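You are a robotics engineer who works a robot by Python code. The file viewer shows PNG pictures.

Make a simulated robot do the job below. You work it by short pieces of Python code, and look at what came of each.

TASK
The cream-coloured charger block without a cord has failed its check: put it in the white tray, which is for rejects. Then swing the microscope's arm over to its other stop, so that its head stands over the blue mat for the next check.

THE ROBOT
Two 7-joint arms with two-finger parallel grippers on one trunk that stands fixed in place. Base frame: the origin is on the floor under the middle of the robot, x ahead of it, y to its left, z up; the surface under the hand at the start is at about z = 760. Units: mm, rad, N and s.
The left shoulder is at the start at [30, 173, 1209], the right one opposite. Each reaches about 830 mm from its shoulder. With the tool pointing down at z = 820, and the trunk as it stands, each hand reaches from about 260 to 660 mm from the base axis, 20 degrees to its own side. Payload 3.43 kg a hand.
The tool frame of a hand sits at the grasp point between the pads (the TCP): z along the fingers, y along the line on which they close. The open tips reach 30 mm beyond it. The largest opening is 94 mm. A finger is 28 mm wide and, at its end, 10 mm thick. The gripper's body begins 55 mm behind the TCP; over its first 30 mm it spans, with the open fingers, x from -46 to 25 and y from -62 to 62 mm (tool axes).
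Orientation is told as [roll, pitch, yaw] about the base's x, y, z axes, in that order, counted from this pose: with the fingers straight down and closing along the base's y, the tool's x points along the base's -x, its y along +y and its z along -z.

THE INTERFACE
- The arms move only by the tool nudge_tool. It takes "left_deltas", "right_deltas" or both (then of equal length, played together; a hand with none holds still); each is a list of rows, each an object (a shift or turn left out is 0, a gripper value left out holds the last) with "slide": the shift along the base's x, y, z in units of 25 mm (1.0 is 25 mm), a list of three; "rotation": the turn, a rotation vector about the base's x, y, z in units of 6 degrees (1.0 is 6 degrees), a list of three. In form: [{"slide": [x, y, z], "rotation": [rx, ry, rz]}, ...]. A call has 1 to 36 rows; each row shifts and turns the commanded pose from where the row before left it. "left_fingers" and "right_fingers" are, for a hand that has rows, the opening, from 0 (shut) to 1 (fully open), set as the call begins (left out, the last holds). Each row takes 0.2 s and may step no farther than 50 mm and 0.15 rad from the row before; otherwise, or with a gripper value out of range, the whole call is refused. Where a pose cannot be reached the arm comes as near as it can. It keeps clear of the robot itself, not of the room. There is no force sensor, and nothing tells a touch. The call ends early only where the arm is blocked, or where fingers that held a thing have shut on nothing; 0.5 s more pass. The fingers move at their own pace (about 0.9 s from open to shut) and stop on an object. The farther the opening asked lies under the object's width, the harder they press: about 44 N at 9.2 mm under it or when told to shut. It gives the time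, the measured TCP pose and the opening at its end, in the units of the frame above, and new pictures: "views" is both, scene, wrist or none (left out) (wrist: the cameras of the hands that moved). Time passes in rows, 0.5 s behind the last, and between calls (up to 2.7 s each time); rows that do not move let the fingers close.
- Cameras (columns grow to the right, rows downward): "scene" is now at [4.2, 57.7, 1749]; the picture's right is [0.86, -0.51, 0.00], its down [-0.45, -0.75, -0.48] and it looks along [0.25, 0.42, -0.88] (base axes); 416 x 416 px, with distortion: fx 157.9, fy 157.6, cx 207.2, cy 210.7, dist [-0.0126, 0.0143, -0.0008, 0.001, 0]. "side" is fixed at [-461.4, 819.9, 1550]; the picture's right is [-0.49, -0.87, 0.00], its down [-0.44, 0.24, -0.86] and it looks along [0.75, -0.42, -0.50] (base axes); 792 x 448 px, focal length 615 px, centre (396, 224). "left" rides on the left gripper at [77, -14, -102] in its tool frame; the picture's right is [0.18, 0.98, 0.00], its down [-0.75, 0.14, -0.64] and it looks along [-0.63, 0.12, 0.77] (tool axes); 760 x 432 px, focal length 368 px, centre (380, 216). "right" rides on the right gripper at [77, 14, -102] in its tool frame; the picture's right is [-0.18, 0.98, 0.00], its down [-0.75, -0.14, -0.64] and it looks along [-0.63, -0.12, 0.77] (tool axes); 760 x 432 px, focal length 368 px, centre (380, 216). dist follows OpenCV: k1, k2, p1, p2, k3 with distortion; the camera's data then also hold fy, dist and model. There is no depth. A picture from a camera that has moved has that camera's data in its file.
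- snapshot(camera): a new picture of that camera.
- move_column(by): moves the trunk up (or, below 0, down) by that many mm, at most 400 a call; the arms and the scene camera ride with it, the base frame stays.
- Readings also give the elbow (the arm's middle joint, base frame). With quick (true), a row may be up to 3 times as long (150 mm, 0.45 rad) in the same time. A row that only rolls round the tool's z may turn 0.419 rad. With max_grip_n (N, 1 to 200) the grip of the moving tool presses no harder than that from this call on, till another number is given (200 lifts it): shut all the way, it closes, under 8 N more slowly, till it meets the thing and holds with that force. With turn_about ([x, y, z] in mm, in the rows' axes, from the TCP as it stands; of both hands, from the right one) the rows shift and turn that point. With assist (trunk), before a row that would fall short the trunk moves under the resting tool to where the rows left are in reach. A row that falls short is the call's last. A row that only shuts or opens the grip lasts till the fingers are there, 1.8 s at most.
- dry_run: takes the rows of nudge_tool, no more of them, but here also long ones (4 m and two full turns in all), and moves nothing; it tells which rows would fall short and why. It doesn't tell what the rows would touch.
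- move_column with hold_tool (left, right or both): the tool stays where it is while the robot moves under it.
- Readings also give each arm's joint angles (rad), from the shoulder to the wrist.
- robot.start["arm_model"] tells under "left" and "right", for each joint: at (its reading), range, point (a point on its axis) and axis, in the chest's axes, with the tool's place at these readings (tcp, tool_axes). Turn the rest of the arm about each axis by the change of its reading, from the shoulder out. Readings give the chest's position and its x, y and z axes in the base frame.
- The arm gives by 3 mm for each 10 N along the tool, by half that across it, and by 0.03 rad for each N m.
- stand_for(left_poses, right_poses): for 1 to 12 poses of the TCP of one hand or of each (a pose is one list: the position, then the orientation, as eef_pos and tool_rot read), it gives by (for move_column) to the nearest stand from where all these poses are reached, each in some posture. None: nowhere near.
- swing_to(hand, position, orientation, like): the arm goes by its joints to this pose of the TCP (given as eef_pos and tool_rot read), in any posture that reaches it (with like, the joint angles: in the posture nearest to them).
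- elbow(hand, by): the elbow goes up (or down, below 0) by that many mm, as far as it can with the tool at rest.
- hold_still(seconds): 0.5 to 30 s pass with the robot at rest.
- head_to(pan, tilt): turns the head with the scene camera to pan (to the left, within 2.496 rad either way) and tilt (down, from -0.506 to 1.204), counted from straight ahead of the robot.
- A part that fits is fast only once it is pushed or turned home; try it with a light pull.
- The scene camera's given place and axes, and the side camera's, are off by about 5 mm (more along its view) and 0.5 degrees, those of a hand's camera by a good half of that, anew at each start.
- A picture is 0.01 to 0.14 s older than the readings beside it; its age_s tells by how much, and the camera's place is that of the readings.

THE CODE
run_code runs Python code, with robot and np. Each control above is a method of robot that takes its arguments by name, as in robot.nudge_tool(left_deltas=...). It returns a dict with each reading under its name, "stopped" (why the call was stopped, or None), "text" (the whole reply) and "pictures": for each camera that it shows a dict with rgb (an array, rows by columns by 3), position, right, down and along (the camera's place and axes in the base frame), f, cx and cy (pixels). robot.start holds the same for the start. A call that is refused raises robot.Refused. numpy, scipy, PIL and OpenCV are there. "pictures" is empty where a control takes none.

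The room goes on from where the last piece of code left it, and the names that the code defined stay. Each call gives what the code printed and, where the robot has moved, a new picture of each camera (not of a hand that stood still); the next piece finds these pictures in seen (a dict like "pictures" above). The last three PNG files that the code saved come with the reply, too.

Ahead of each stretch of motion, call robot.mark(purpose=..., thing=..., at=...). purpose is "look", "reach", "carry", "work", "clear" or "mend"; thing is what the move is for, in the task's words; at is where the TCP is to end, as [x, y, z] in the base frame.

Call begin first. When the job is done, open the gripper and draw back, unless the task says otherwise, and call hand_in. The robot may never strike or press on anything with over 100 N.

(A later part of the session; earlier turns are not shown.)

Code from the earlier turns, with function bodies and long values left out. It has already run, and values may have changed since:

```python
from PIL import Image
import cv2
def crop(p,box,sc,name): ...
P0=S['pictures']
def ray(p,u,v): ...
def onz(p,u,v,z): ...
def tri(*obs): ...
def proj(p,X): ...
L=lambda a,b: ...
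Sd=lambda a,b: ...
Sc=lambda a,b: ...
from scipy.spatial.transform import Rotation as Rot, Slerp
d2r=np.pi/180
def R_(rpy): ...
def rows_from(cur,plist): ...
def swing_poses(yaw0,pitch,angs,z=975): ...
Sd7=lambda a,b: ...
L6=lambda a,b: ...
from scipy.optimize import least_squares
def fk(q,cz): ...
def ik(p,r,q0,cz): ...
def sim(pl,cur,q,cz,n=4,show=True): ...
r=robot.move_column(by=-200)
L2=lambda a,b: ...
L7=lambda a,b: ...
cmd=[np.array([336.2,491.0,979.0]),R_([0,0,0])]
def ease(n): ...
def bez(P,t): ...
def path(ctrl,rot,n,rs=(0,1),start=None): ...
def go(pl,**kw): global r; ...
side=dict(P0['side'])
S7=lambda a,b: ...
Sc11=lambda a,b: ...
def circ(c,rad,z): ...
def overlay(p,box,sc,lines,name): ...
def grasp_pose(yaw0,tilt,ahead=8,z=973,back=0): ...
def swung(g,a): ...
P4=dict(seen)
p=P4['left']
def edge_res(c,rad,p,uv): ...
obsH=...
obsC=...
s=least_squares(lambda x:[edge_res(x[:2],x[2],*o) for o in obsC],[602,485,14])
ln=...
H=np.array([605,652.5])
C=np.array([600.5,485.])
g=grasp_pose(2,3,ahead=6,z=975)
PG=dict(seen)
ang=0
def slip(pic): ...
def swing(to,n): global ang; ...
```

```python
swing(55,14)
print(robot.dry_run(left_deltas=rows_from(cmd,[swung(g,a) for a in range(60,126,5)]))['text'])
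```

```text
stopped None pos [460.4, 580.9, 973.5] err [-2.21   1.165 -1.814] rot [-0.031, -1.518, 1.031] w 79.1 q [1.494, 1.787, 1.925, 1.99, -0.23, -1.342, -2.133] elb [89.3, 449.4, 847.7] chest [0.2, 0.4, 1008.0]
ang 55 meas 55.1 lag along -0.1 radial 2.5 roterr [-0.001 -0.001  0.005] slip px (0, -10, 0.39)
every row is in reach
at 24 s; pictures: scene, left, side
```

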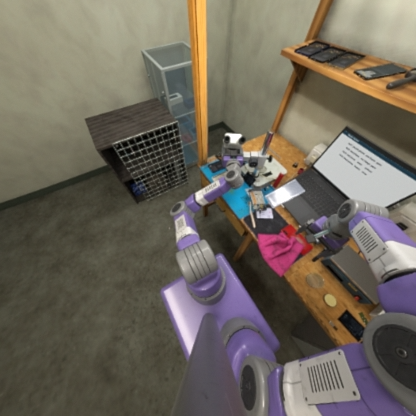

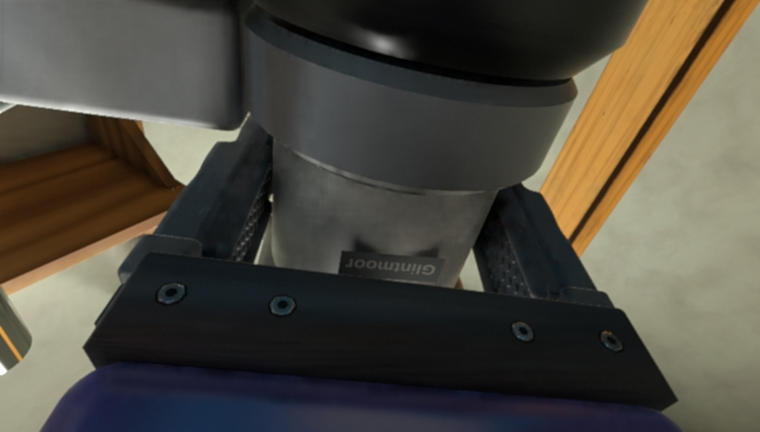

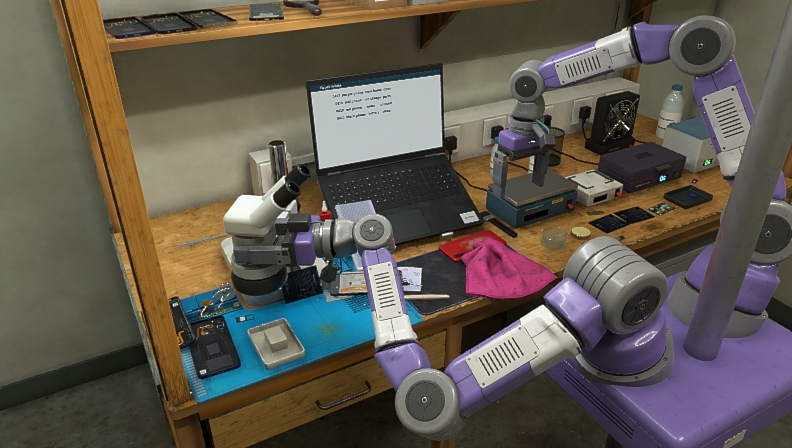

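```python
C=np.array([598.3,485.]);g=(g[0]+[0,0.4,-0.5],g[1])
prev=seen['left']
def gray(p): return cv2.cvtColor(np.asarray(p['rgb']).astype(np.uint8),cv2.COLOR_RGB2GRAY).astype(np.float32)
def hp(p):
    a=np.log(gray(p)+5);return cv2.GaussianBlur(a,(0,0),0.8)-cv2.GaussianBlur(a,(0,0),3)
T=hp(prev)[255:276,343:440]
def slip(pic):
    m=cv2.matchTemplate(hp(pic)[150:300,300:490],T,cv2.TM_CCOEFF_NORMED)
    _,v,_,l=cv2.minMaxLoc(m);return l[0]+300-343,l[1]+150-255,round(v,2)
def lag(): return (np.array(r['left_eef_pos'])-cmd[0])@cmd[1].apply([0,0,-1])
last=0
for a in [64,73,82]:
    swing(a,4)
    s_=slip(r['pictures']['left'])
    if r['stopped'] or lag()>2.5 or abs(s_[1]-last)>7 or r['left_elbow'][0]>220: break
    last=s_[1]
```

```text
stopped None pos [447.9, 559.1, 974.0] err [ 0.008 -0.051 -0.814] rot [-0.034, -1.517, 1.189] w 79.1 q [1.436, 1.752, 1.85, 2.023, -0.337, -1.595, -2.061] elb [107.8, 450.0, 858.8] chest [0.1, 0.3, 1007.8]
ang 64 meas 64.0 lag along -0.0 radial -0.0 roterr [-0.002 -0.001  0.003] slip px (0, -1, 0.91)
stopped None pos [439.2, 533.2, 973.8] err [ 1.055 -1.509 -1.014] rot [-0.02, -1.517, 1.33] w 78.5 q [1.344, 1.749, 1.808, 2.016, -0.452, -1.824, -2.054] elb [135.5, 443.1, 858.7] chest [0.1, 0.1, 1007.8]
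ang 73 meas 73.4 lag along -1.1 radial -1.4 roterr [-0.002 -0.001  0.001] slip px (-1, -2, 0.89)
stopped None pos [433.8, 507.3, 976.0] err [ 1.46  -1.743  1.186] rot [0.012, -1.517, 1.454] w 78.3 q [1.229, 1.777, 1.799, 1.962, -0.604, -2.009, -2.098] elb [169.4, 422.5, 855.6] chest [0.4, 0.0, 1008.4]
ang 82 meas 82.5 lag along -1.6 radial -1.6 roterr [-0.001  0.001 -0.   ] slip px (-1, -2, 0.9)
at 28 s; pictures: scene, left, side
```

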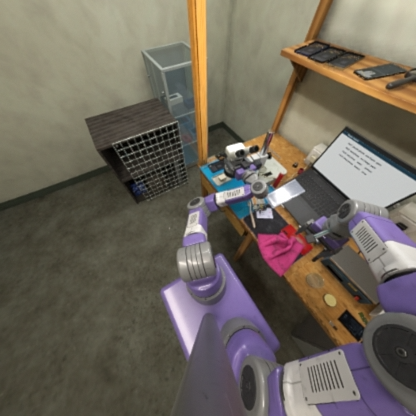

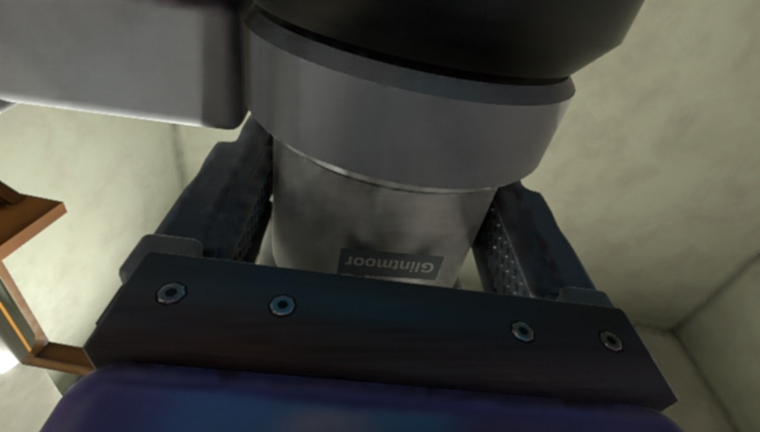

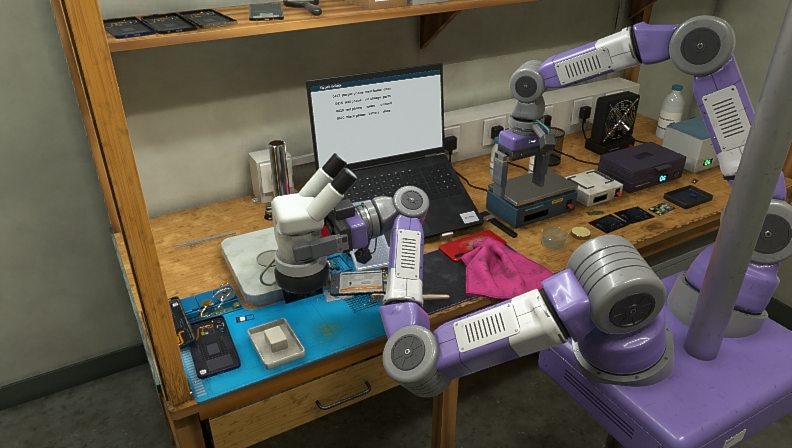

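```python
q=np.array(r['left_joint angles'])
sim([swung(g,a) for a in [86,90,93,96,100,105,110]],cmd,q,1008);
print(robot.dry_run(left_deltas=rows_from(cmd,[swung(g,a) for a in range(85,126,3)]))['text'])
for a in [88,93,100]:
    e=swung(g,a);zt=e[1].apply([0,0,-1])
    pl=[swung(g,x) for x in np.linspace(82,a,5)[1:]]+[(e[0]-zt*b,e[1]) for b in (25,50,75,100)]
    print(a,robot.dry_run(left_deltas=rows_from(cmd,pl))['text'])
    sim(pl[3:],cmd,q,1008)
print('table edge',onz(side,300,372,760),onz(side,480,310,760))
```

```text
[431. 497. 975.] [ 1.15  1.88  1.89  1.93 -0.78 -2.01 -2.21] 0.0 elb [188. 396. 833.] wr [424. 293. 986.]
[431. 486. 975.] [ 1.07  1.96  1.96  1.88 -0.93 -2.01 -2.28] 0.0 elb [205. 371. 819.] wr [438. 281. 986.]
[431. 477. 975.] [ 1.01  2.    2.01  1.85 -1.03 -2.01 -2.32] 0.0 elb [217. 353. 813.] wr [449. 273. 986.]
[431. 468. 975.] [ 0.95  2.04  2.06  1.8  -1.12 -2.01 -2.35] 0.0 elb [228. 337. 810.] wr [460. 265. 986.]
[433. 457. 975.] [ 0.88  2.06  2.12  1.74 -1.22 -2.01 -2.35] 5.1 elb [241. 320. 810.] wr [476. 259. 986.]
[436. 442. 975.] [ 0.78  2.06  2.19  1.62 -1.31 -2.01 -2.35] 16.6 elb [259. 303. 819.] wr [501. 255. 988.]
[440. 428. 975.] [ 0.65  2.06  2.32  1.47 -1.44 -2.01 -2.32] 24.8 elb [281. 278. 831.] wr [531. 252. 995.]
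left hand would fall short: row 6, 7, 8, 9, 10, 11, 12, 13, 14 (row 6: joint 2, 6 at its end (1 is at the shoulder); short by 5.0 mm and 0.035 rad; another posture of the arm reaches the last pose; with assist the robot looks for a place from which the rows are in reach)
88 left hand would fall short: row 7, 8 (row 7: joint 2, 6 at its end (1 is at the shoulder); short by 22.0 mm and 0.0 rad; another posture of the arm reaches the last pose; with assist the robot looks for a place from which the rows are in reach)
[431. 492. 975.] [ 1.11  1.92  1.92  1.91 -0.85 -2.01 -2.25] 0.0 elb [197. 383. 825.] wr [431. 287. 986.]
[431. 467. 976.] [ 1.05  1.99  1.96  1.93 -0.96 -2.01 -2.33] 0.0 elb [208. 360. 812.] wr [431. 262. 987.]
[431. 442. 977.] [ 0.98  2.06  1.99  1.95 -1.06 -2.01 -2.39] 0.0 elb [219. 337. 802.] wr [431. 237. 988.]
[431. 417. 979.] [ 0.96  2.06  1.96  1.97 -1.1  -2.01 -2.4 ] 12.8 elb [223. 332. 801.] wr [430. 219. 986.]
[431. 392. 980.] [ 0.95  2.06  1.92  1.98 -1.13 -2.01 -2.41] 25.9 elb [227. 328. 802.] wr [429. 201. 983.]
93 left hand would fall short: row 6, 7, 8 (row 6: joint 2, 6 at its end (1 is at the shoulder); short by 22.0 mm and 0.0 rad; another posture of the arm reaches the last pose; with assist the robot looks for a place from which the rows are in reach)
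[431. 477. 975.] [ 1.01  2.    2.01  1.85 -1.03 -2.01 -2.32] 0.0 elb [217. 353. 813.] wr [449. 273. 986.]
[433. 452. 976.] [ 0.94  2.06  2.04  1.86 -1.12 -2.01 -2.37] 0.0 elb [228. 331. 805.] wr [451. 248. 987.]
[435. 427. 977.] [ 0.91  2.06  2.02  1.86 -1.15 -2.01 -2.38] 12.5 elb [234. 325. 806.] wr [453. 230. 986.]
[437. 402. 979.] [ 0.88  2.06  1.99  1.86 -1.18 -2.01 -2.39] 25.2 elb [240. 319. 807.] wr [456. 211. 985.]
[440. 377. 980.] [ 0.85  2.06  1.97  1.86 -1.21 -2.01 -2.4 ] 37.2 elb [246. 311. 809.] wr [458. 192. 985.]
100 left hand would fall short: row 4, 5, 6, 7, 8 (row 4: joint 2, 6 at its end (1 is at the shoulder); short by 5.0 mm and 0.035 rad; another posture of the arm reaches the last pose; with assist the robot looks for a place from which the rows are in reach)
[433. 457. 975.] [ 0.88  2.06  2.12  1.74 -1.22 -2.01 -2.35] 5.1 elb [241. 320. 810.] wr [476. 259. 986.]
[438. 432. 976.] [ 0.83  2.06  2.11  1.72 -1.25 -2.01 -2.36] 16.9 elb [250. 311. 814.] wr [484. 241. 987.]
[443. 408. 977.] [ 0.78  2.06  2.1   1.69 -1.28 -2.01 -2.37] 28.1 elb [260. 301. 817.] wr [492. 222. 990.]
[449. 383. 979.] [ 0.73  2.06  2.11  1.66 -1.32 -2.01 -2.38] 38.7 elb [270. 288. 822.] wr [500. 202. 993.]
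[454. 359. 980.] [ 0.66  2.06  2.12  1.62 -1.35 -2.01 -2.38] 48.6 elb [280. 273. 828.] wr [510. 182. 998.]
table edge [338.354 568.529 760.   ] [326.521 179.807 760.   ]
at 28 s; pictures: scene, side
```

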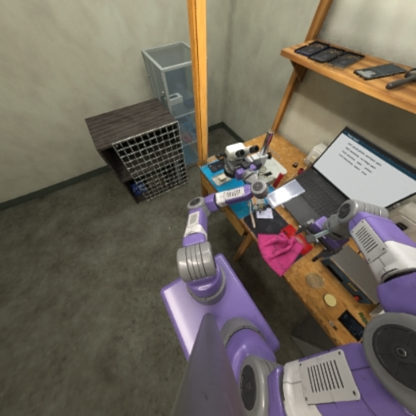

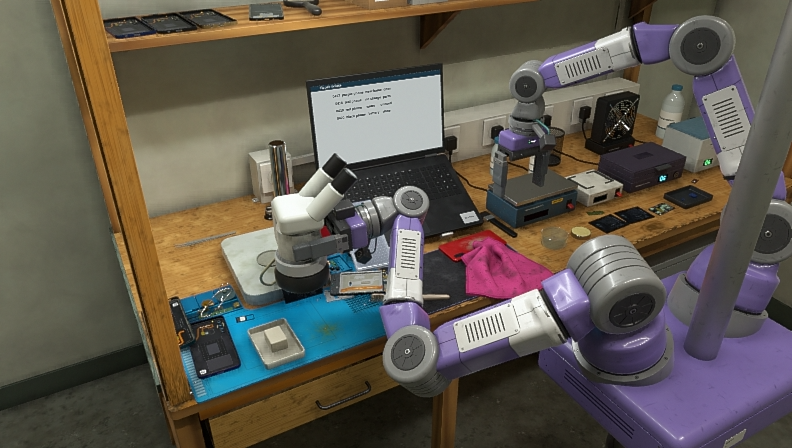

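```python
C=np.array([599.0,484.7])
swing(91.5,6)
```

```text
stopped None pos [433.2, 479.5, 974.7] err [ 2.134 -0.814 -0.114] rot [0.09, -1.522, 1.546] w 78.5 q [1.037, 1.981, 1.977, 1.859, -0.979, -2.011, -2.299] elb [212.0, 360.3, 816.7] chest [0.2, -0.5, 1009.2]
ang 91.5 meas 91.8 lag along -0.9 radial -2.1 roterr [0.003 0.005 0.004] slip px (-1, -3, 0.89)
at 29 s; pictures: scene, left, side
```

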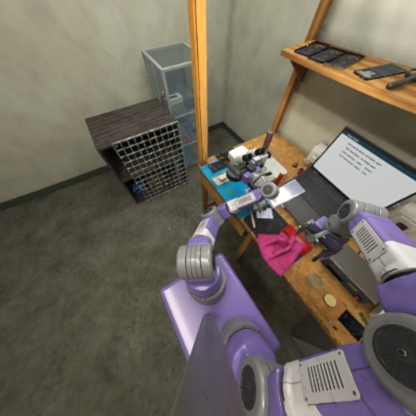

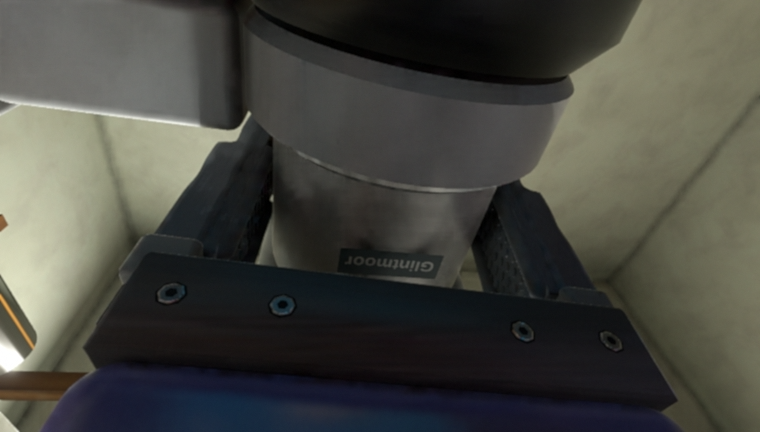

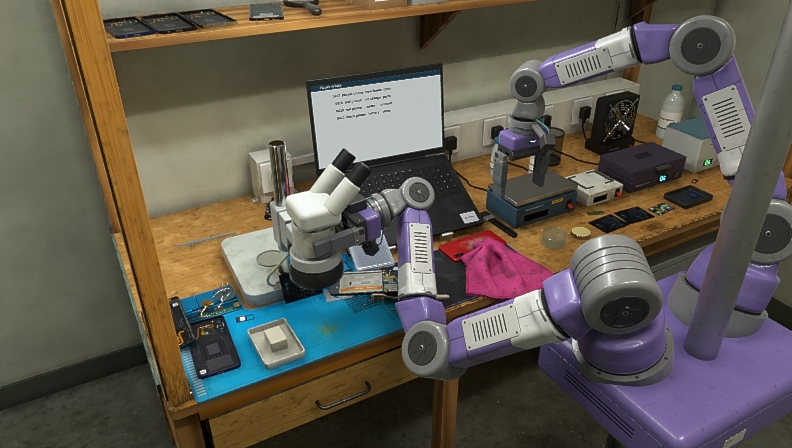

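```python
C=np.array([599.7,484.7])
print(robot.dry_run(left_deltas=rows_from(cmd,[swung(g,a) for a in (93,94.5,96)]))['text'])
robot.mark(purpose="work",thing="microscope's arm",at=swung(g,96)[0].round().tolist())
swing(96,4)
```

```text
every row is in reach
stopped None pos [433.1, 467.2, 973.3] err [ 0.399  0.744 -1.514] rot [0.048, -1.518, 1.665] w 77.2 q [0.941, 2.039, 2.061, 1.794, -1.122, -2.011, -2.342] elb [229.6, 335.3, 810.5] chest [-0.1, 1.2, 1009.5]
ang 96 meas 95.8 lag along 0.8 radial -0.5 roterr [-0.001  0.002  0.003] slip px (0, -9, 0.65)
at 31 s; pictures: scene, left, side
```

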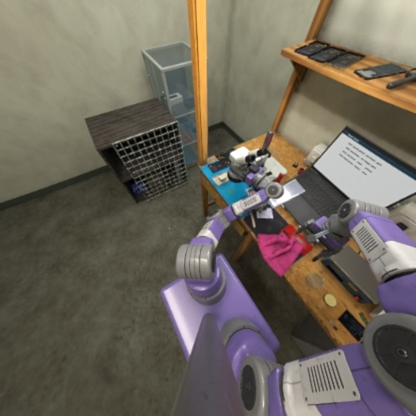

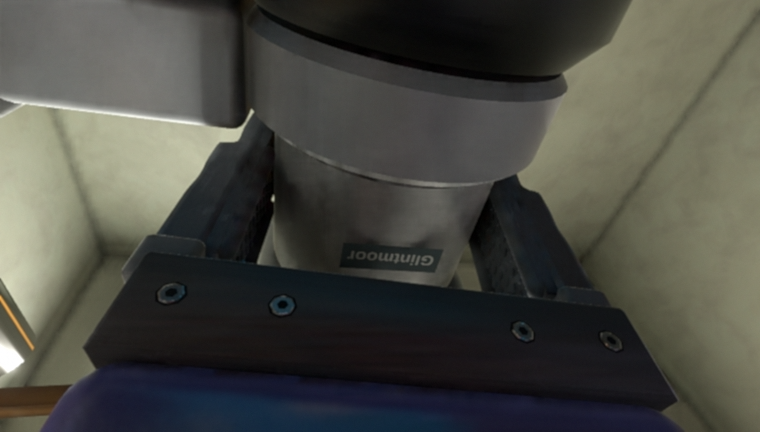

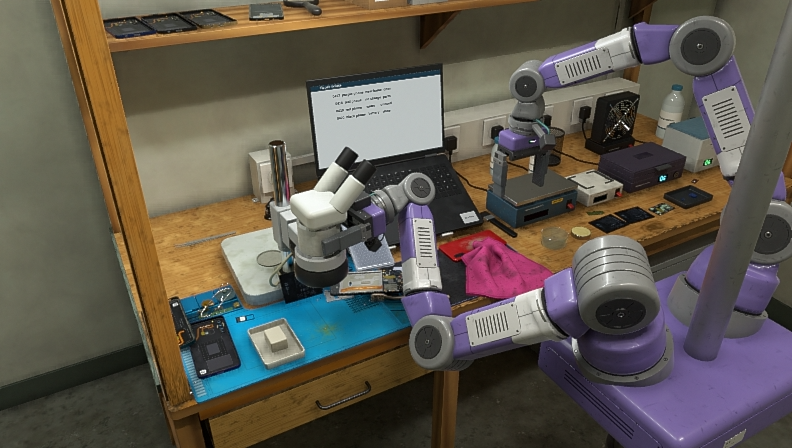

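```python
P5=dict(seen)
def sidefix(p):
    q=dict(p);q['cx']=side['cx'];q['cy']=side['cy'];return q
def rotp(X,a):
    c=np.array([599.5,485,0]);return c+Rot.from_rotvec([0,0,a*d2r]).apply(np.array(X,float)-c)
for a in [80,82,88,90,92,94,96]:
    print(a,[proj(side,rotp(X,a)).round(1) for X in ([515.1,623,1102.2],[516,689.2,1103.6],[605,652.5,893])],[proj(P5['left'],rotp(X,a)).round(1) for X in ([565.3,638.6,976.1],[566.2,667.9,975.8])])
print('at grasp',[proj(PG['left'],X).round(1) for X in ([565.3,638.6,976.1],[566.2,667.9,975.8])])
crop(P5['side'],(210,130,450,320),5,'a.png')
crop(P0['side'],(210,130,450,320),5,'b.png')
im=np.vstack([np.asarray(PG['left']['rgb'])[0:320,100:680],np.asarray(P5['left']['rgb'])[0:320,100:680]]).astype(np.uint8)
Image.fromarray(im).resize((1160,1280),Image.BICUBIC).save('c.png')
```

```text
80 [array([338.1, 159.7]), array([347.5, 174.6]), array([299.9, 276.5])] [array([349.9, 189. ]), array([419.9, 185. ])]
82 [array([340.3, 158.6]), array([351.2, 173.3]), array([303.1, 275.9])] [array([350.2, 197.5]), array([423.4, 194.2])]
88 [array([346.2, 155.4]), array([361.2, 169. ]), array([312.3, 273.8])] [array([348. , 226.3]), array([432.1, 225.9])]
90 [array([348. , 154.3]), array([364.2, 167.5]), array([315.2, 273. ])] [array([345.9, 237.1]), array([434.1, 238.1])]
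92 [array([349.7, 153.2]), array([367.1, 166. ]), array([318.2, 272.2])] [array([343. , 248.8]), array([435.6, 251.3])]
94 [array([351.3, 152. ]), array([369.9, 164.4]), array([321.1, 271.3])] [array([339.2, 261.3]), array([436.5, 265.6])]
96 [array([352.8, 150.9]), array([372.5, 162.9]), array([323.9, 270.3])] [array([334.3, 274.7]), array([436.8, 281.2])]
at grasp [array([332.2, 268. ]), array([435.3, 275.3])]
at 31 s; pictures: a.png, b.png, c.png
```

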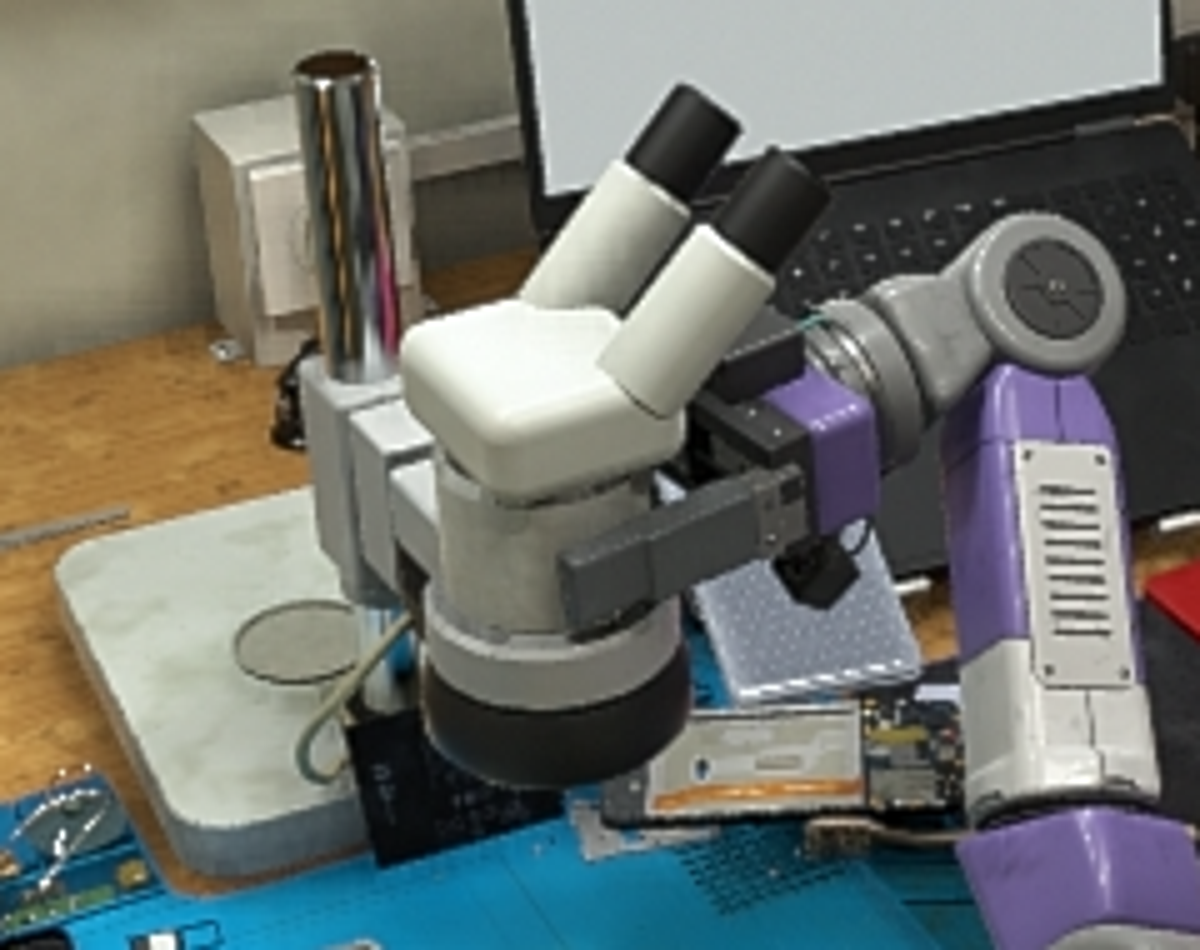

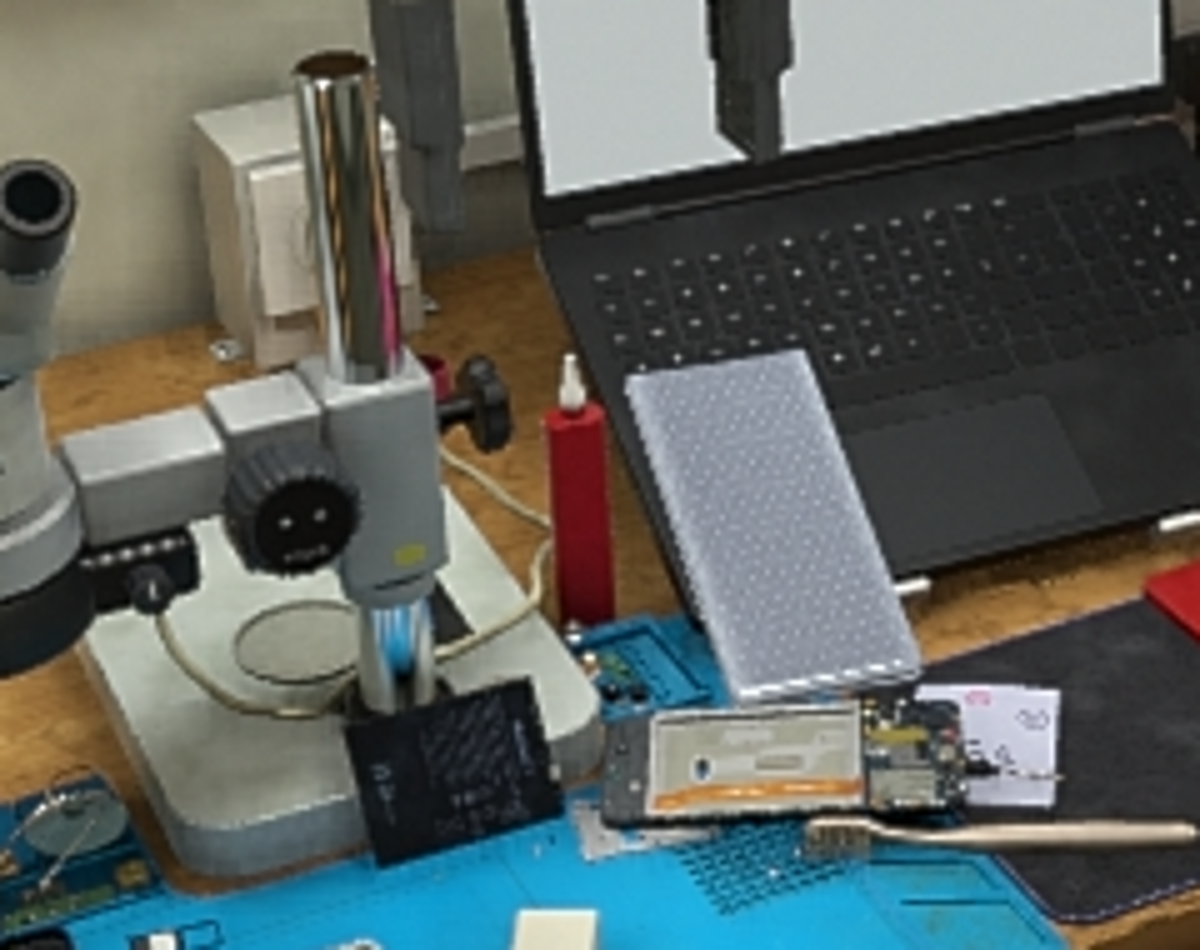

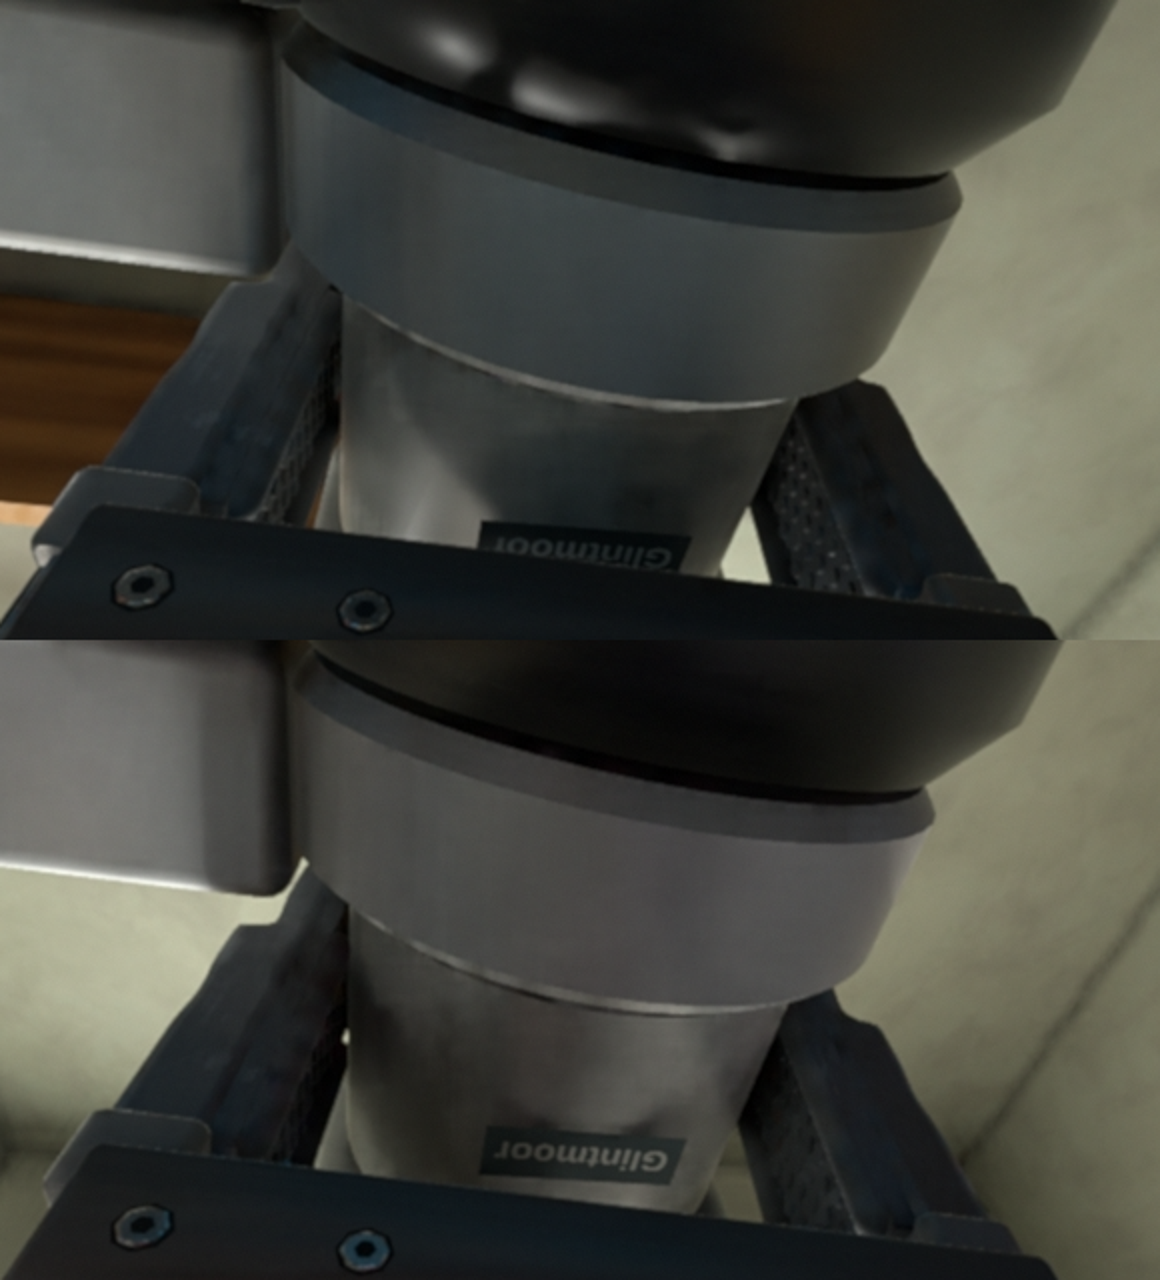

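```python
def about_barrel(pose,dyaw,ahead):
    zt=pose[1].apply([0,0,-1]);c=pose[0]+zt*ahead
    Z=Rot.from_rotvec([0,0,dyaw*d2r]);return c+Z.apply(pose[0]-c),Z*pose[1]
pl=[about_barrel(swung(g,96+k),-k*1.15,14) for k in (1,2,3)]
dr=robot.dry_run(left_deltas=rows_from(cmd,pl))['text'];print(dr)
sim(pl,cmd,np.array(r['left_joint angles']),1009)
def shift(a,b,box):
    A=cv2.resize(gray(a)[box[1]:box[3],box[0]:box[2]],None,fx=8,fy=8,interpolation=cv2.INTER_CUBIC)
    B=cv2.resize(gray(b)[box[1]-12:box[3]+12,box[0]-20:box[2]+20],None,fx=8,fy=8,interpolation=cv2.INTER_CUBIC)
    _,v,_,l=cv2.minMaxLoc(cv2.matchTemplate(B,A,cv2.TM_CCOEFF_NORMED));return l[0]/8-20,l[1]/8-12,round(v,2)
if 'every row' in dr:
    robot.mark(purpose="work",thing="microscope's arm against its stop",at=pl[-1][0].round().tolist())
    go([(cmd[0],cmd[1])]+pl,max_grip_n=24,left_fingers=0.0,views='wrist')
    sp=robot.snapshot(camera='side')['pictures']['side']
    print('lag',lag(),'slip',slip(r['pictures']['left']),'head shift px',shift(P5['side'],sp,(296,172,350,225)),'post',shift(P0['side'],sp,(265,136,284,165)))
```

```text
every row is in reach
[433. 464. 975.] [ 0.94  2.05  2.06  1.81 -1.13 -2.01 -2.35] 0.0 elb [229. 333. 809.] wr [461. 261. 986.]
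[433. 461. 975.] [ 0.93  2.05  2.06  1.81 -1.14 -2.01 -2.35] 0.0 elb [230. 331. 808.] wr [460. 258. 986.]
[433. 458. 975.] [ 0.93  2.06  2.07  1.81 -1.15 -2.01 -2.36] 0.0 elb [231. 329. 807.] wr [460. 255. 986.]
stopped None pos [432.4, 461.3, 974.0] err [-0.654  3.695 -0.814] rot [-0.002, -1.512, 1.711] w 75.9 q [0.93, 2.056, 2.066, 1.81, -1.14, -2.009, -2.353] elb [230.1, 331.7, 807.3] chest [-1.1, 1.0, 1008.6]
lag 3.786282602045355 slip (-4, -15, 0.61) head shift px (1.625, -0.25, 0.99) post (0.0, 0.125, 0.85)
at 32 s; pictures: scene, left, side
```

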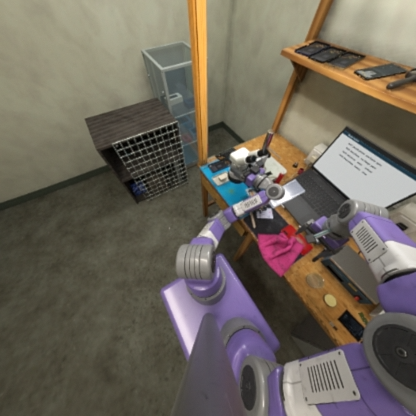

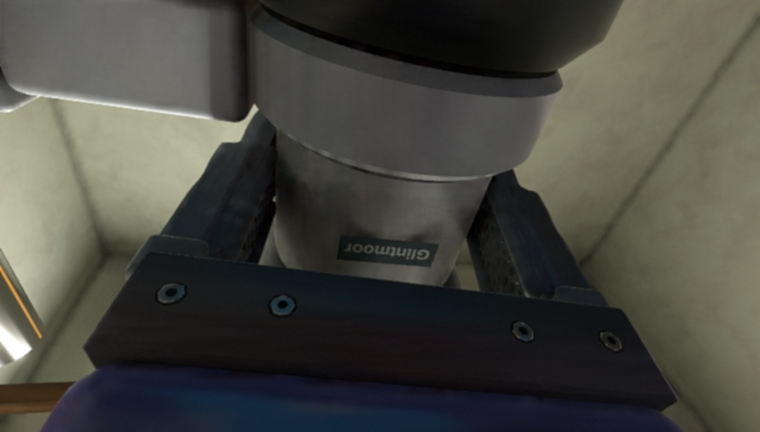

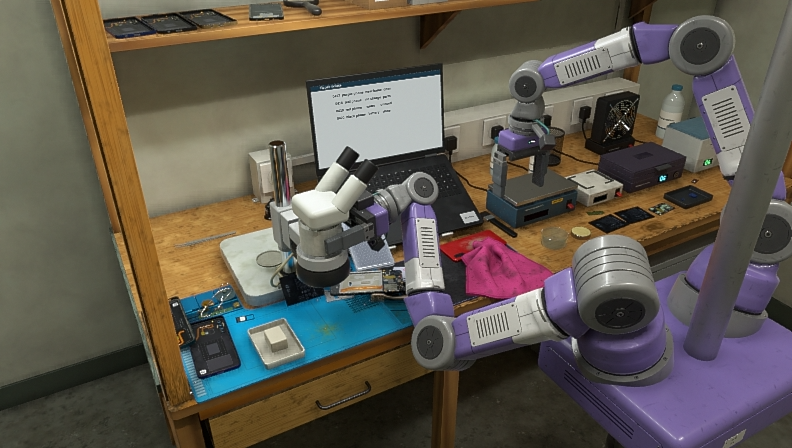

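```python
P6=dict(seen)
q=np.array(r['left_joint angles']);print(r['text'])
def tilt_about(pose,dt,ahead):
    zt=pose[1].apply([0,0,-1]);c=pose[0]+zt*ahead
    Z=Rot.from_rotvec(pose[1].apply([0,1,0])*dt*d2r);return c+Z.apply(pose[0]-c),Z*pose[1]
now=(cmd[0].copy(),cmd[1])
for da,dy,dt in [(3,0,-8),(3,0,8),(3,-3,-8),(3,-3,8),(3,-5,0),(3,-6,0),(4,-7,0)]:
    pl=[tilt_about(about_barrel(swung(now,da*k),dy*k,17),dt*k,17) for k in (1/3,2/3,1)]
    print(da,dy,dt,robot.dry_run(left_deltas=rows_from(cmd,pl))['text'][:120])
    sim(pl[-1:],cmd,q,1009)
```

```text
time_s: 32.0
left_eef_pos: [432.4, 461.3, 974.0]
left_tool_rot: [-0.002, -1.512, 1.711]
left_gripper_width: 75.9
left_joint angles: [0.93, 2.056, 2.066, 1.81, -1.14, -2.009, -2.353]
left_elbow: [230.1, 331.7, 807.3]
right_eef_pos: [429.5, 26.2, 979.9]
right_tool_rot: [-0.002, -0.001, 0.0]
right_gripper_width: 94.1
right_joint angles: [-0.696, 0.6, -0.202, 1.623, -0.209, 1.115, 0.63]
right_elbow: [198.2, -138.3, 1284.0]
left joints allow a turn about the tool's z of: [0.524, -5.236]
trunk travel left (down, up): [-126.0, 284.0]
chest position: [-1.1, 1.0, 1008.6]
chest axes: [[1.0, 0.0, -0.0001], [0.0, 1.0, -0.0008], [0.0001, 0.0008, 1.0]]
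head pan, tilt: [1.037, 1.066]
3 0 -8 every row is in reach
[435. 449. 972.] [ 0.95  2.06  1.97  1.75 -1.26 -2.   -2.31] 0.0 elb [226. 331. 804.] wr [472. 248. 955.]
3 0 8 left hand would fall short: row 1, 2, 3 (row 1: joint 2, 6 at its end (1 is at the shoulder); short by 3.0 mm and 0.035 
[435. 449. 977.] [ 0.79  2.06  2.25  1.73 -1.17 -2.01 -2.4 ] 17.4 elb [258. 306. 820.] wr [ 478.  261. 1019.]
3 -3 -8 every row is in reach
[434. 449. 972.] [ 0.98  2.06  1.95  1.81 -1.22 -1.98 -2.31] 0.0 elb [219. 335. 801.] wr [461. 246. 955.]
3 -3 8 left hand would fall short: row 2, 3 (row 2: joint 2, 6 at its end (1 is at the shoulder); short by 3.0 mm and 0.035 rad
[434. 449. 977.] [ 0.83  2.06  2.2   1.79 -1.11 -2.01 -2.41] 16.0 elb [249. 314. 816.] wr [ 465.  258. 1017.]
3 -5 0 left hand would fall short: row 3 (row 3: joint 2, 6 at its end (1 is at the shoulder); short by 5.0 mm and 0.017 rad; a
[433. 449. 975.] [ 0.94  2.06  2.04  1.85 -1.13 -2.01 -2.37] 2.8 elb [228. 330. 806.] wr [453. 246. 985.]
3 -6 0 every row is in reach
[433. 449. 975.] [ 0.95  2.06  2.03  1.87 -1.12 -2.01 -2.37] 1.6 elb [226. 332. 805.] wr [449. 245. 985.]
4 -7 0 left hand would fall short: row 3 (row 3: joint 2, 6 at its end (1 is at the shoulder); short by 6.0 mm and 0.017 rad; a
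[433. 446. 975.] [ 0.95  2.06  2.02  1.87 -1.12 -2.01 -2.37] 3.2 elb [227. 331. 805.] wr [450. 243. 985.]
at 32 s; pictures: scene, side
```

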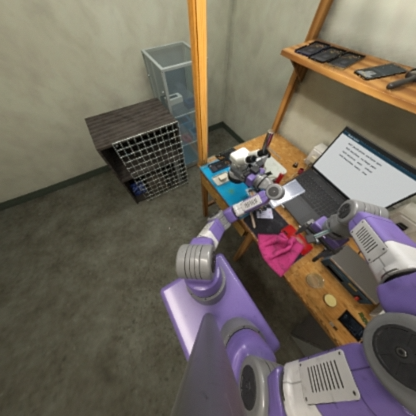

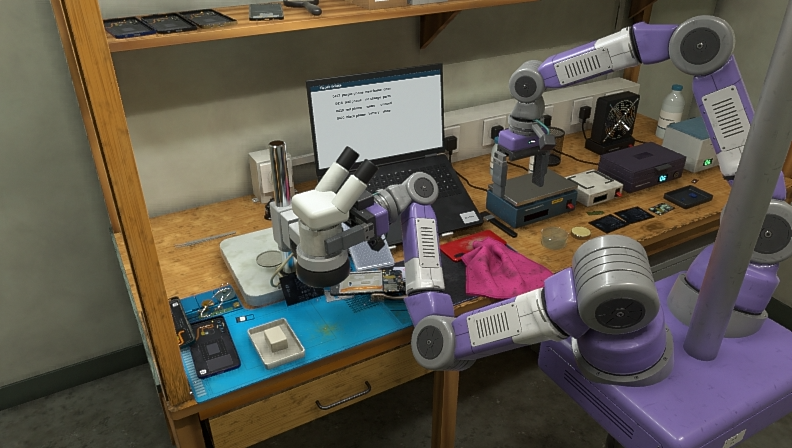

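```python
pl=[tilt_about(swung(now,2.2*k),-7*k,18) for k in (.25,.5,.75,1)]
dr=robot.dry_run(left_deltas=rows_from(cmd,pl))['text'];print(dr)
if 'every row' in dr:
    robot.mark(purpose="work",thing="microscope's arm against its stop",at=pl[-1][0].round().tolist())
    go(pl,views='wrist')
    sp=robot.snapshot(camera='side')['pictures']['side']
    print('lag',lag(),'slip',slip(r['pictures']['left']),'head shift px',shift(P6['side'],sp,(296,172,350,225)),'post',shift(P0['side'],sp,(265,136,284,165)))
```

```text
every row is in reach
stopped None pos [432.6, 455.9, 971.4] err [-1.614  4.653 -1.216] rot [-3.14, -1.506, -1.394] w 75.4 q [0.958, 2.056, 1.988, 1.765, -1.232, -1.991, -2.311] elb [227.1, 333.3, 804.3] chest [-1.3, 1.1, 1008.6]
lag 4.762605528988679 slip (0, -10, 0.45) head shift px (1.875, -0.25, 0.99) post (0.375, 0.25, 0.84)
at 33 s; pictures: scene, left, side
```

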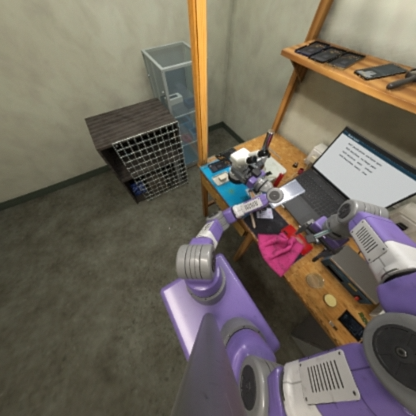

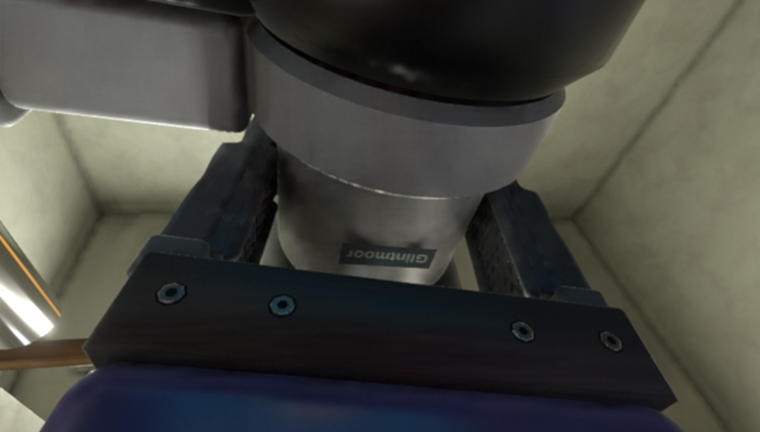

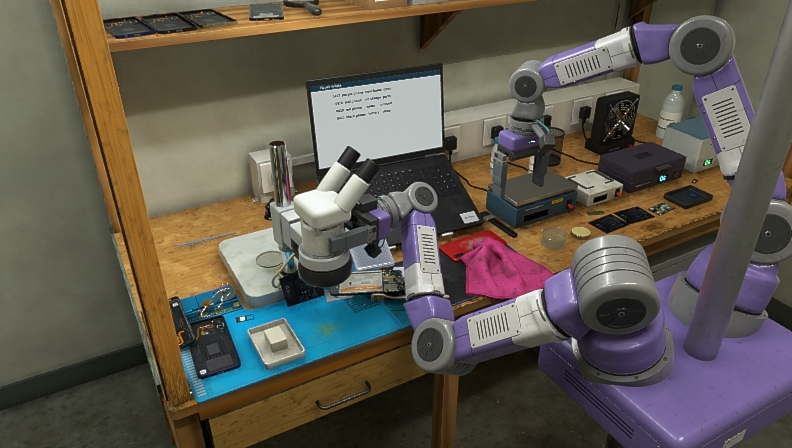

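```python
P7=dict(seen)
for nm,pp in [('P5',P5),('P6',P6),('P7',P7)]:
    print(nm,'near corner vs start',shift(P0['side'],pp['side'],(238,285,268,310)),'far corner vs P5',shift(P5['side'],pp['side'],(214,232,250,265)),'disc',shift(P0['side'],pp['side'],(254,249,272,266)),'battery',shift(P0['side'],pp['side'],(279,288,300,306)),'phone',shift(P0['side'],pp['side'],(350,270,390,294)))
ims=[np.asarray(pp['side']['rgb'])[215:325,205:345] for pp in (P0,P5,P6,P7)]
Image.fromarray(np.vstack([np.hstack(ims[:2]),np.hstack(ims[2:])]).astype(np.uint8)).resize((1400,1100),Image.BICUBIC).save('a.png')
```

```text
P5 near corner vs start (-1.125, -0.5, 0.84) far corner vs P5 (0.0, 0.0, 1.0) disc (0.125, -0.125, 0.97) battery (0.125, 0.0, 0.99) phone (0.0, 0.0, 0.98)
P6 near corner vs start (-0.75, 0.0, 0.85) far corner vs P5 (-0.875, 0.5, 0.99) disc (-0.25, 0.375, 0.93) battery (1.5, 2.25, 0.95) phone (0.0, 0.0, 0.98)
P7 near corner vs start (-0.5, 0.25, 0.85) far corner vs P5 (-1.75, 1.25, 0.97) disc (-0.625, 0.875, 0.96) battery (1.625, 3.0, 0.94) phone (0.0, 0.0, 0.97)
at 33 s; pictures: a.png
```

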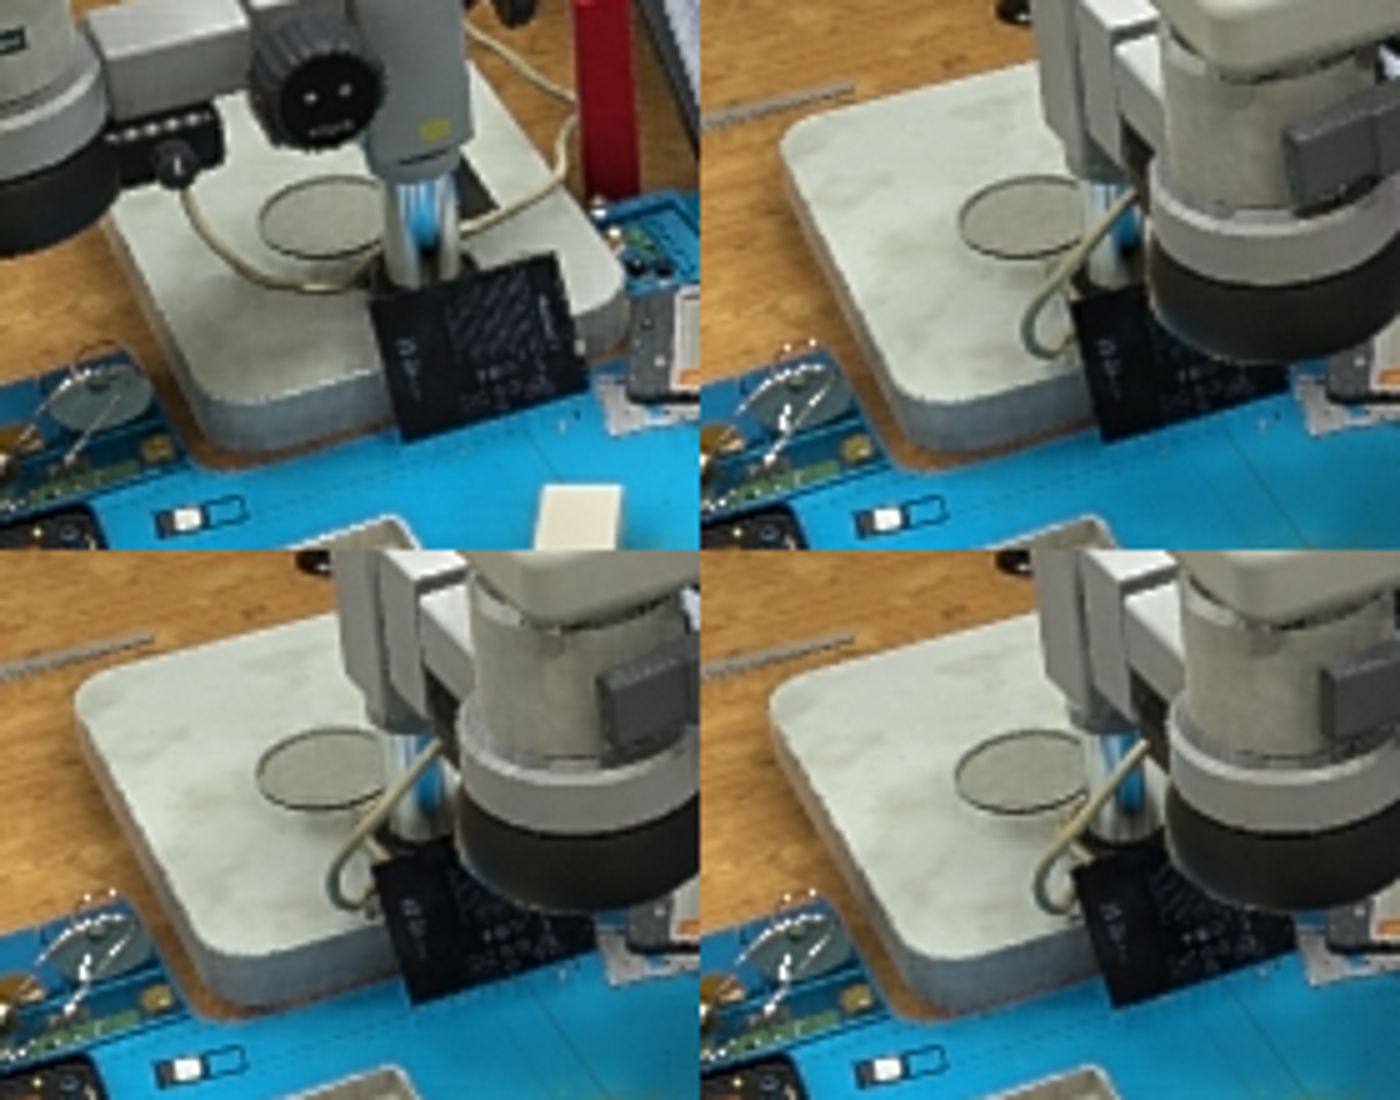

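```python
q=np.array(r['left_joint angles']);now=(cmd[0].copy(),cmd[1])
def out(k,dy,back,dt):
    p_,r_=tilt_about(about_barrel(now,dy*k,24),dt*k,24)
    return p_-r_.apply([0,0,-1])*back*k,r_
for dy,back,dt in [(-25,110,0),(-32,110,0),(-38,110,0),(-35,120,-5)]:
    pl=[out(k,dy,back,dt) for k in ease(9)]
    print(dy,back,dt,robot.dry_run(left_deltas=rows_from(cmd,pl))['text'][:150])
    sim(pl[1::2]+pl[-1:],cmd,q,1009)
```

```text
-25 110 0 left hand would fall short: row 3, 4, 5, 6, 7, 8 (row 3: joint 2, 6 at its end (1 is at the shoulder); short by 9.0 mm and 0.017 rad; another posture 
[434. 432. 971.] [ 0.98  2.06  1.92  1.85 -1.21 -2.01 -2.33] 0.8 elb [220. 334. 801.] wr [453. 229. 957.]
[429. 404. 969.] [ 1.03  2.06  1.81  1.99 -1.16 -2.01 -2.34] 7.8 elb [208. 340. 795.] wr [424. 204. 952.]
[416. 375. 967.] [ 1.1   2.06  1.7   2.14 -1.13 -2.01 -2.36] 14.0 elb [192. 348. 788.] wr [384. 181. 947.]
[401. 353. 966.] [ 1.16  2.06  1.6   2.28 -1.11 -2.01 -2.37] 17.7 elb [177. 354. 783.] wr [348. 166. 942.]
[395. 346. 965.] [ 1.18  2.06  1.57  2.32 -1.11 -2.01 -2.37] 18.6 elb [171. 356. 781.] wr [335. 162. 940.]
-32 110 0 left hand would fall short: row 4, 6 (row 4: joint 2, 6 at its end (1 is at the shoulder); short by 10.0 mm and 0.035 rad; another posture of the arm 
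[433. 432. 971.] [ 0.99  2.06  1.9   1.87 -1.19 -2.   -2.33] 0.0 elb [217. 336. 800.] wr [448. 228. 957.]
[425. 404. 969.] [ 1.06  2.06  1.79  2.04 -1.13 -2.01 -2.35] 3.5 elb [201. 344. 793.] wr [410. 202. 954.]
[408. 376. 967.] [ 1.15  2.06  1.67  2.23 -1.08 -2.01 -2.36] 5.9 elb [180. 354. 785.] wr [361. 181. 950.]
[387. 357. 966.] [ 1.22  2.06  1.57  2.4  -1.05 -2.01 -2.38] 5.8 elb [160. 362. 779.] wr [316. 169. 947.]
[380. 351. 965.] [ 1.25  2.06  1.54  2.45 -1.04 -2.01 -2.38] 5.2 elb [153. 364. 777.] wr [300. 166. 947.]
-38 110 0 every row is in reach
[433. 432. 971.] [ 1.    2.06  1.9   1.89 -1.18 -2.   -2.33] 0.0 elb [214. 338. 799.] wr [444. 228. 957.]
[422. 404. 969.] [ 1.09  2.06  1.77  2.09 -1.1  -2.01 -2.35] 0.0 elb [195. 348. 791.] wr [398. 201. 955.]
[401. 378. 967.] [ 1.19  2.06  1.65  2.31 -1.03 -2.   -2.37] 0.0 elb [169. 359. 783.] wr [341. 183. 953.]
[376. 361. 966.] [ 1.3   2.06  1.55  2.5  -0.97 -1.97 -2.38] 0.0 elb [140. 370. 776.] wr [288. 177. 951.]
[367. 357. 965.] [ 1.34  2.06  1.52  2.56 -0.95 -1.96 -2.38] 0.0 elb [129. 373. 773.] wr [270. 177. 951.]
-35 120 -5 every row is in reach
[433. 430. 970.] [ 1.    2.06  1.89  1.88 -1.19 -2.   -2.32] 0.0 elb [214. 337. 798.] wr [446. 226. 953.]
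[423. 400. 966.] [ 1.08  2.06  1.74  2.06 -1.15 -2.01 -2.33] 0.0 elb [195. 347. 790.] wr [404. 197. 944.]
[403. 371. 960.] [ 1.19  2.06  1.59  2.26 -1.12 -2.   -2.33] 0.0 elb [169. 358. 781.] wr [350. 175. 933.]
[379. 351. 954.] [ 1.3   2.06  1.45  2.43 -1.11 -1.97 -2.32] 0.0 elb [139. 367. 773.] wr [300. 164. 923.]
[369. 346. 952.] [ 1.35  2.06  1.4   2.48 -1.11 -1.95 -2.31] 0.0 elb [127. 371. 771.] wr [283. 163. 920.]
at 33 s; pictures: scene, side
```

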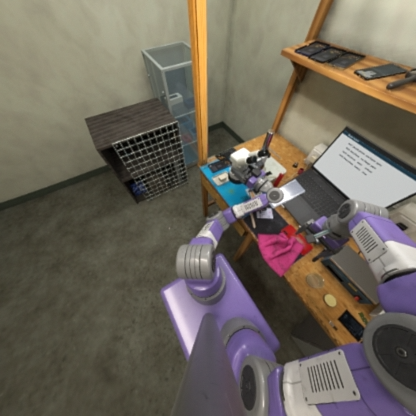

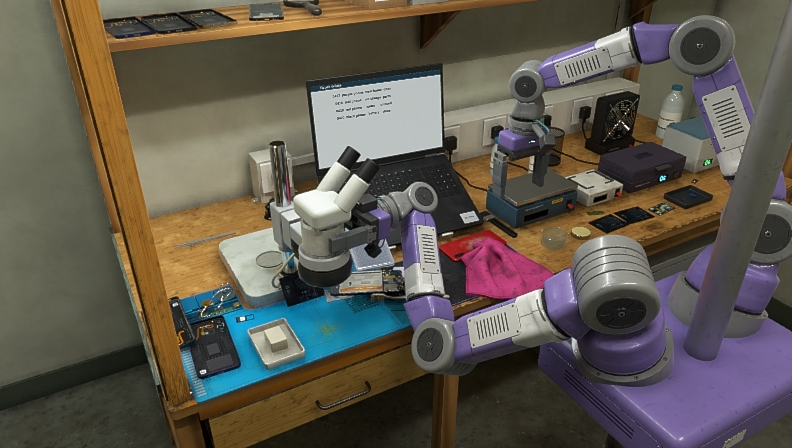

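```python
pl=[out(k,-33,110,-5) for k in ease(9)]
dr=robot.dry_run(left_deltas=rows_from(cmd,pl))['text'];print(dr)
if 'every row' in dr:
    robot.mark(purpose="clear",thing="microscope's head",at=pl[-1][0].round().tolist())
    go([now],left_fingers=1.0)
    sp=robot.snapshot(camera='side')['pictures']['side']
    print('head shift on release',shift(P7['side'],sp,(298,172,352,222)))
    if r['left_gripper_width']>90:
        go(pl)
        sp=robot.snapshot(camera='side')['pictures']['side']
        print('head shift',shift(P7['side'],sp,(298,172,352,222)),'base',shift(P7['side'],sp,(214,232,250,265)))
        crop(sp,(160,120,460,400),4,'a.png')
```

```text
every row is in reach
stopped None pos [435.4, 450.0, 972.0] err [ 1.186 -1.247 -0.616] rot [3.141, -1.508, -1.4] w 94.1 q [0.949, 2.056, 1.983, 1.768, -1.234, -1.998, -2.314] elb [225.8, 329.8, 807.0] chest [-1.2, 0.5, 1008.6]
head shift on release (0.0, 0.0, 1.0)
stopped None pos [380.2, 352.2, 954.5] err [ 2.285 -1.04   1.172] rot [-3.129, -1.418, -1.992] w 94.1 q [1.311, 2.063, 1.45, 2.435, -1.105, -1.953, -2.313] elb [135.7, 366.5, 772.2] chest [-1.1, -0.8, 1008.0]
head shift (0.0, 0.0, 0.99) base (0.0, 0.0, 1.0)
at 36 s; pictures: scene, left, side, a.png
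```

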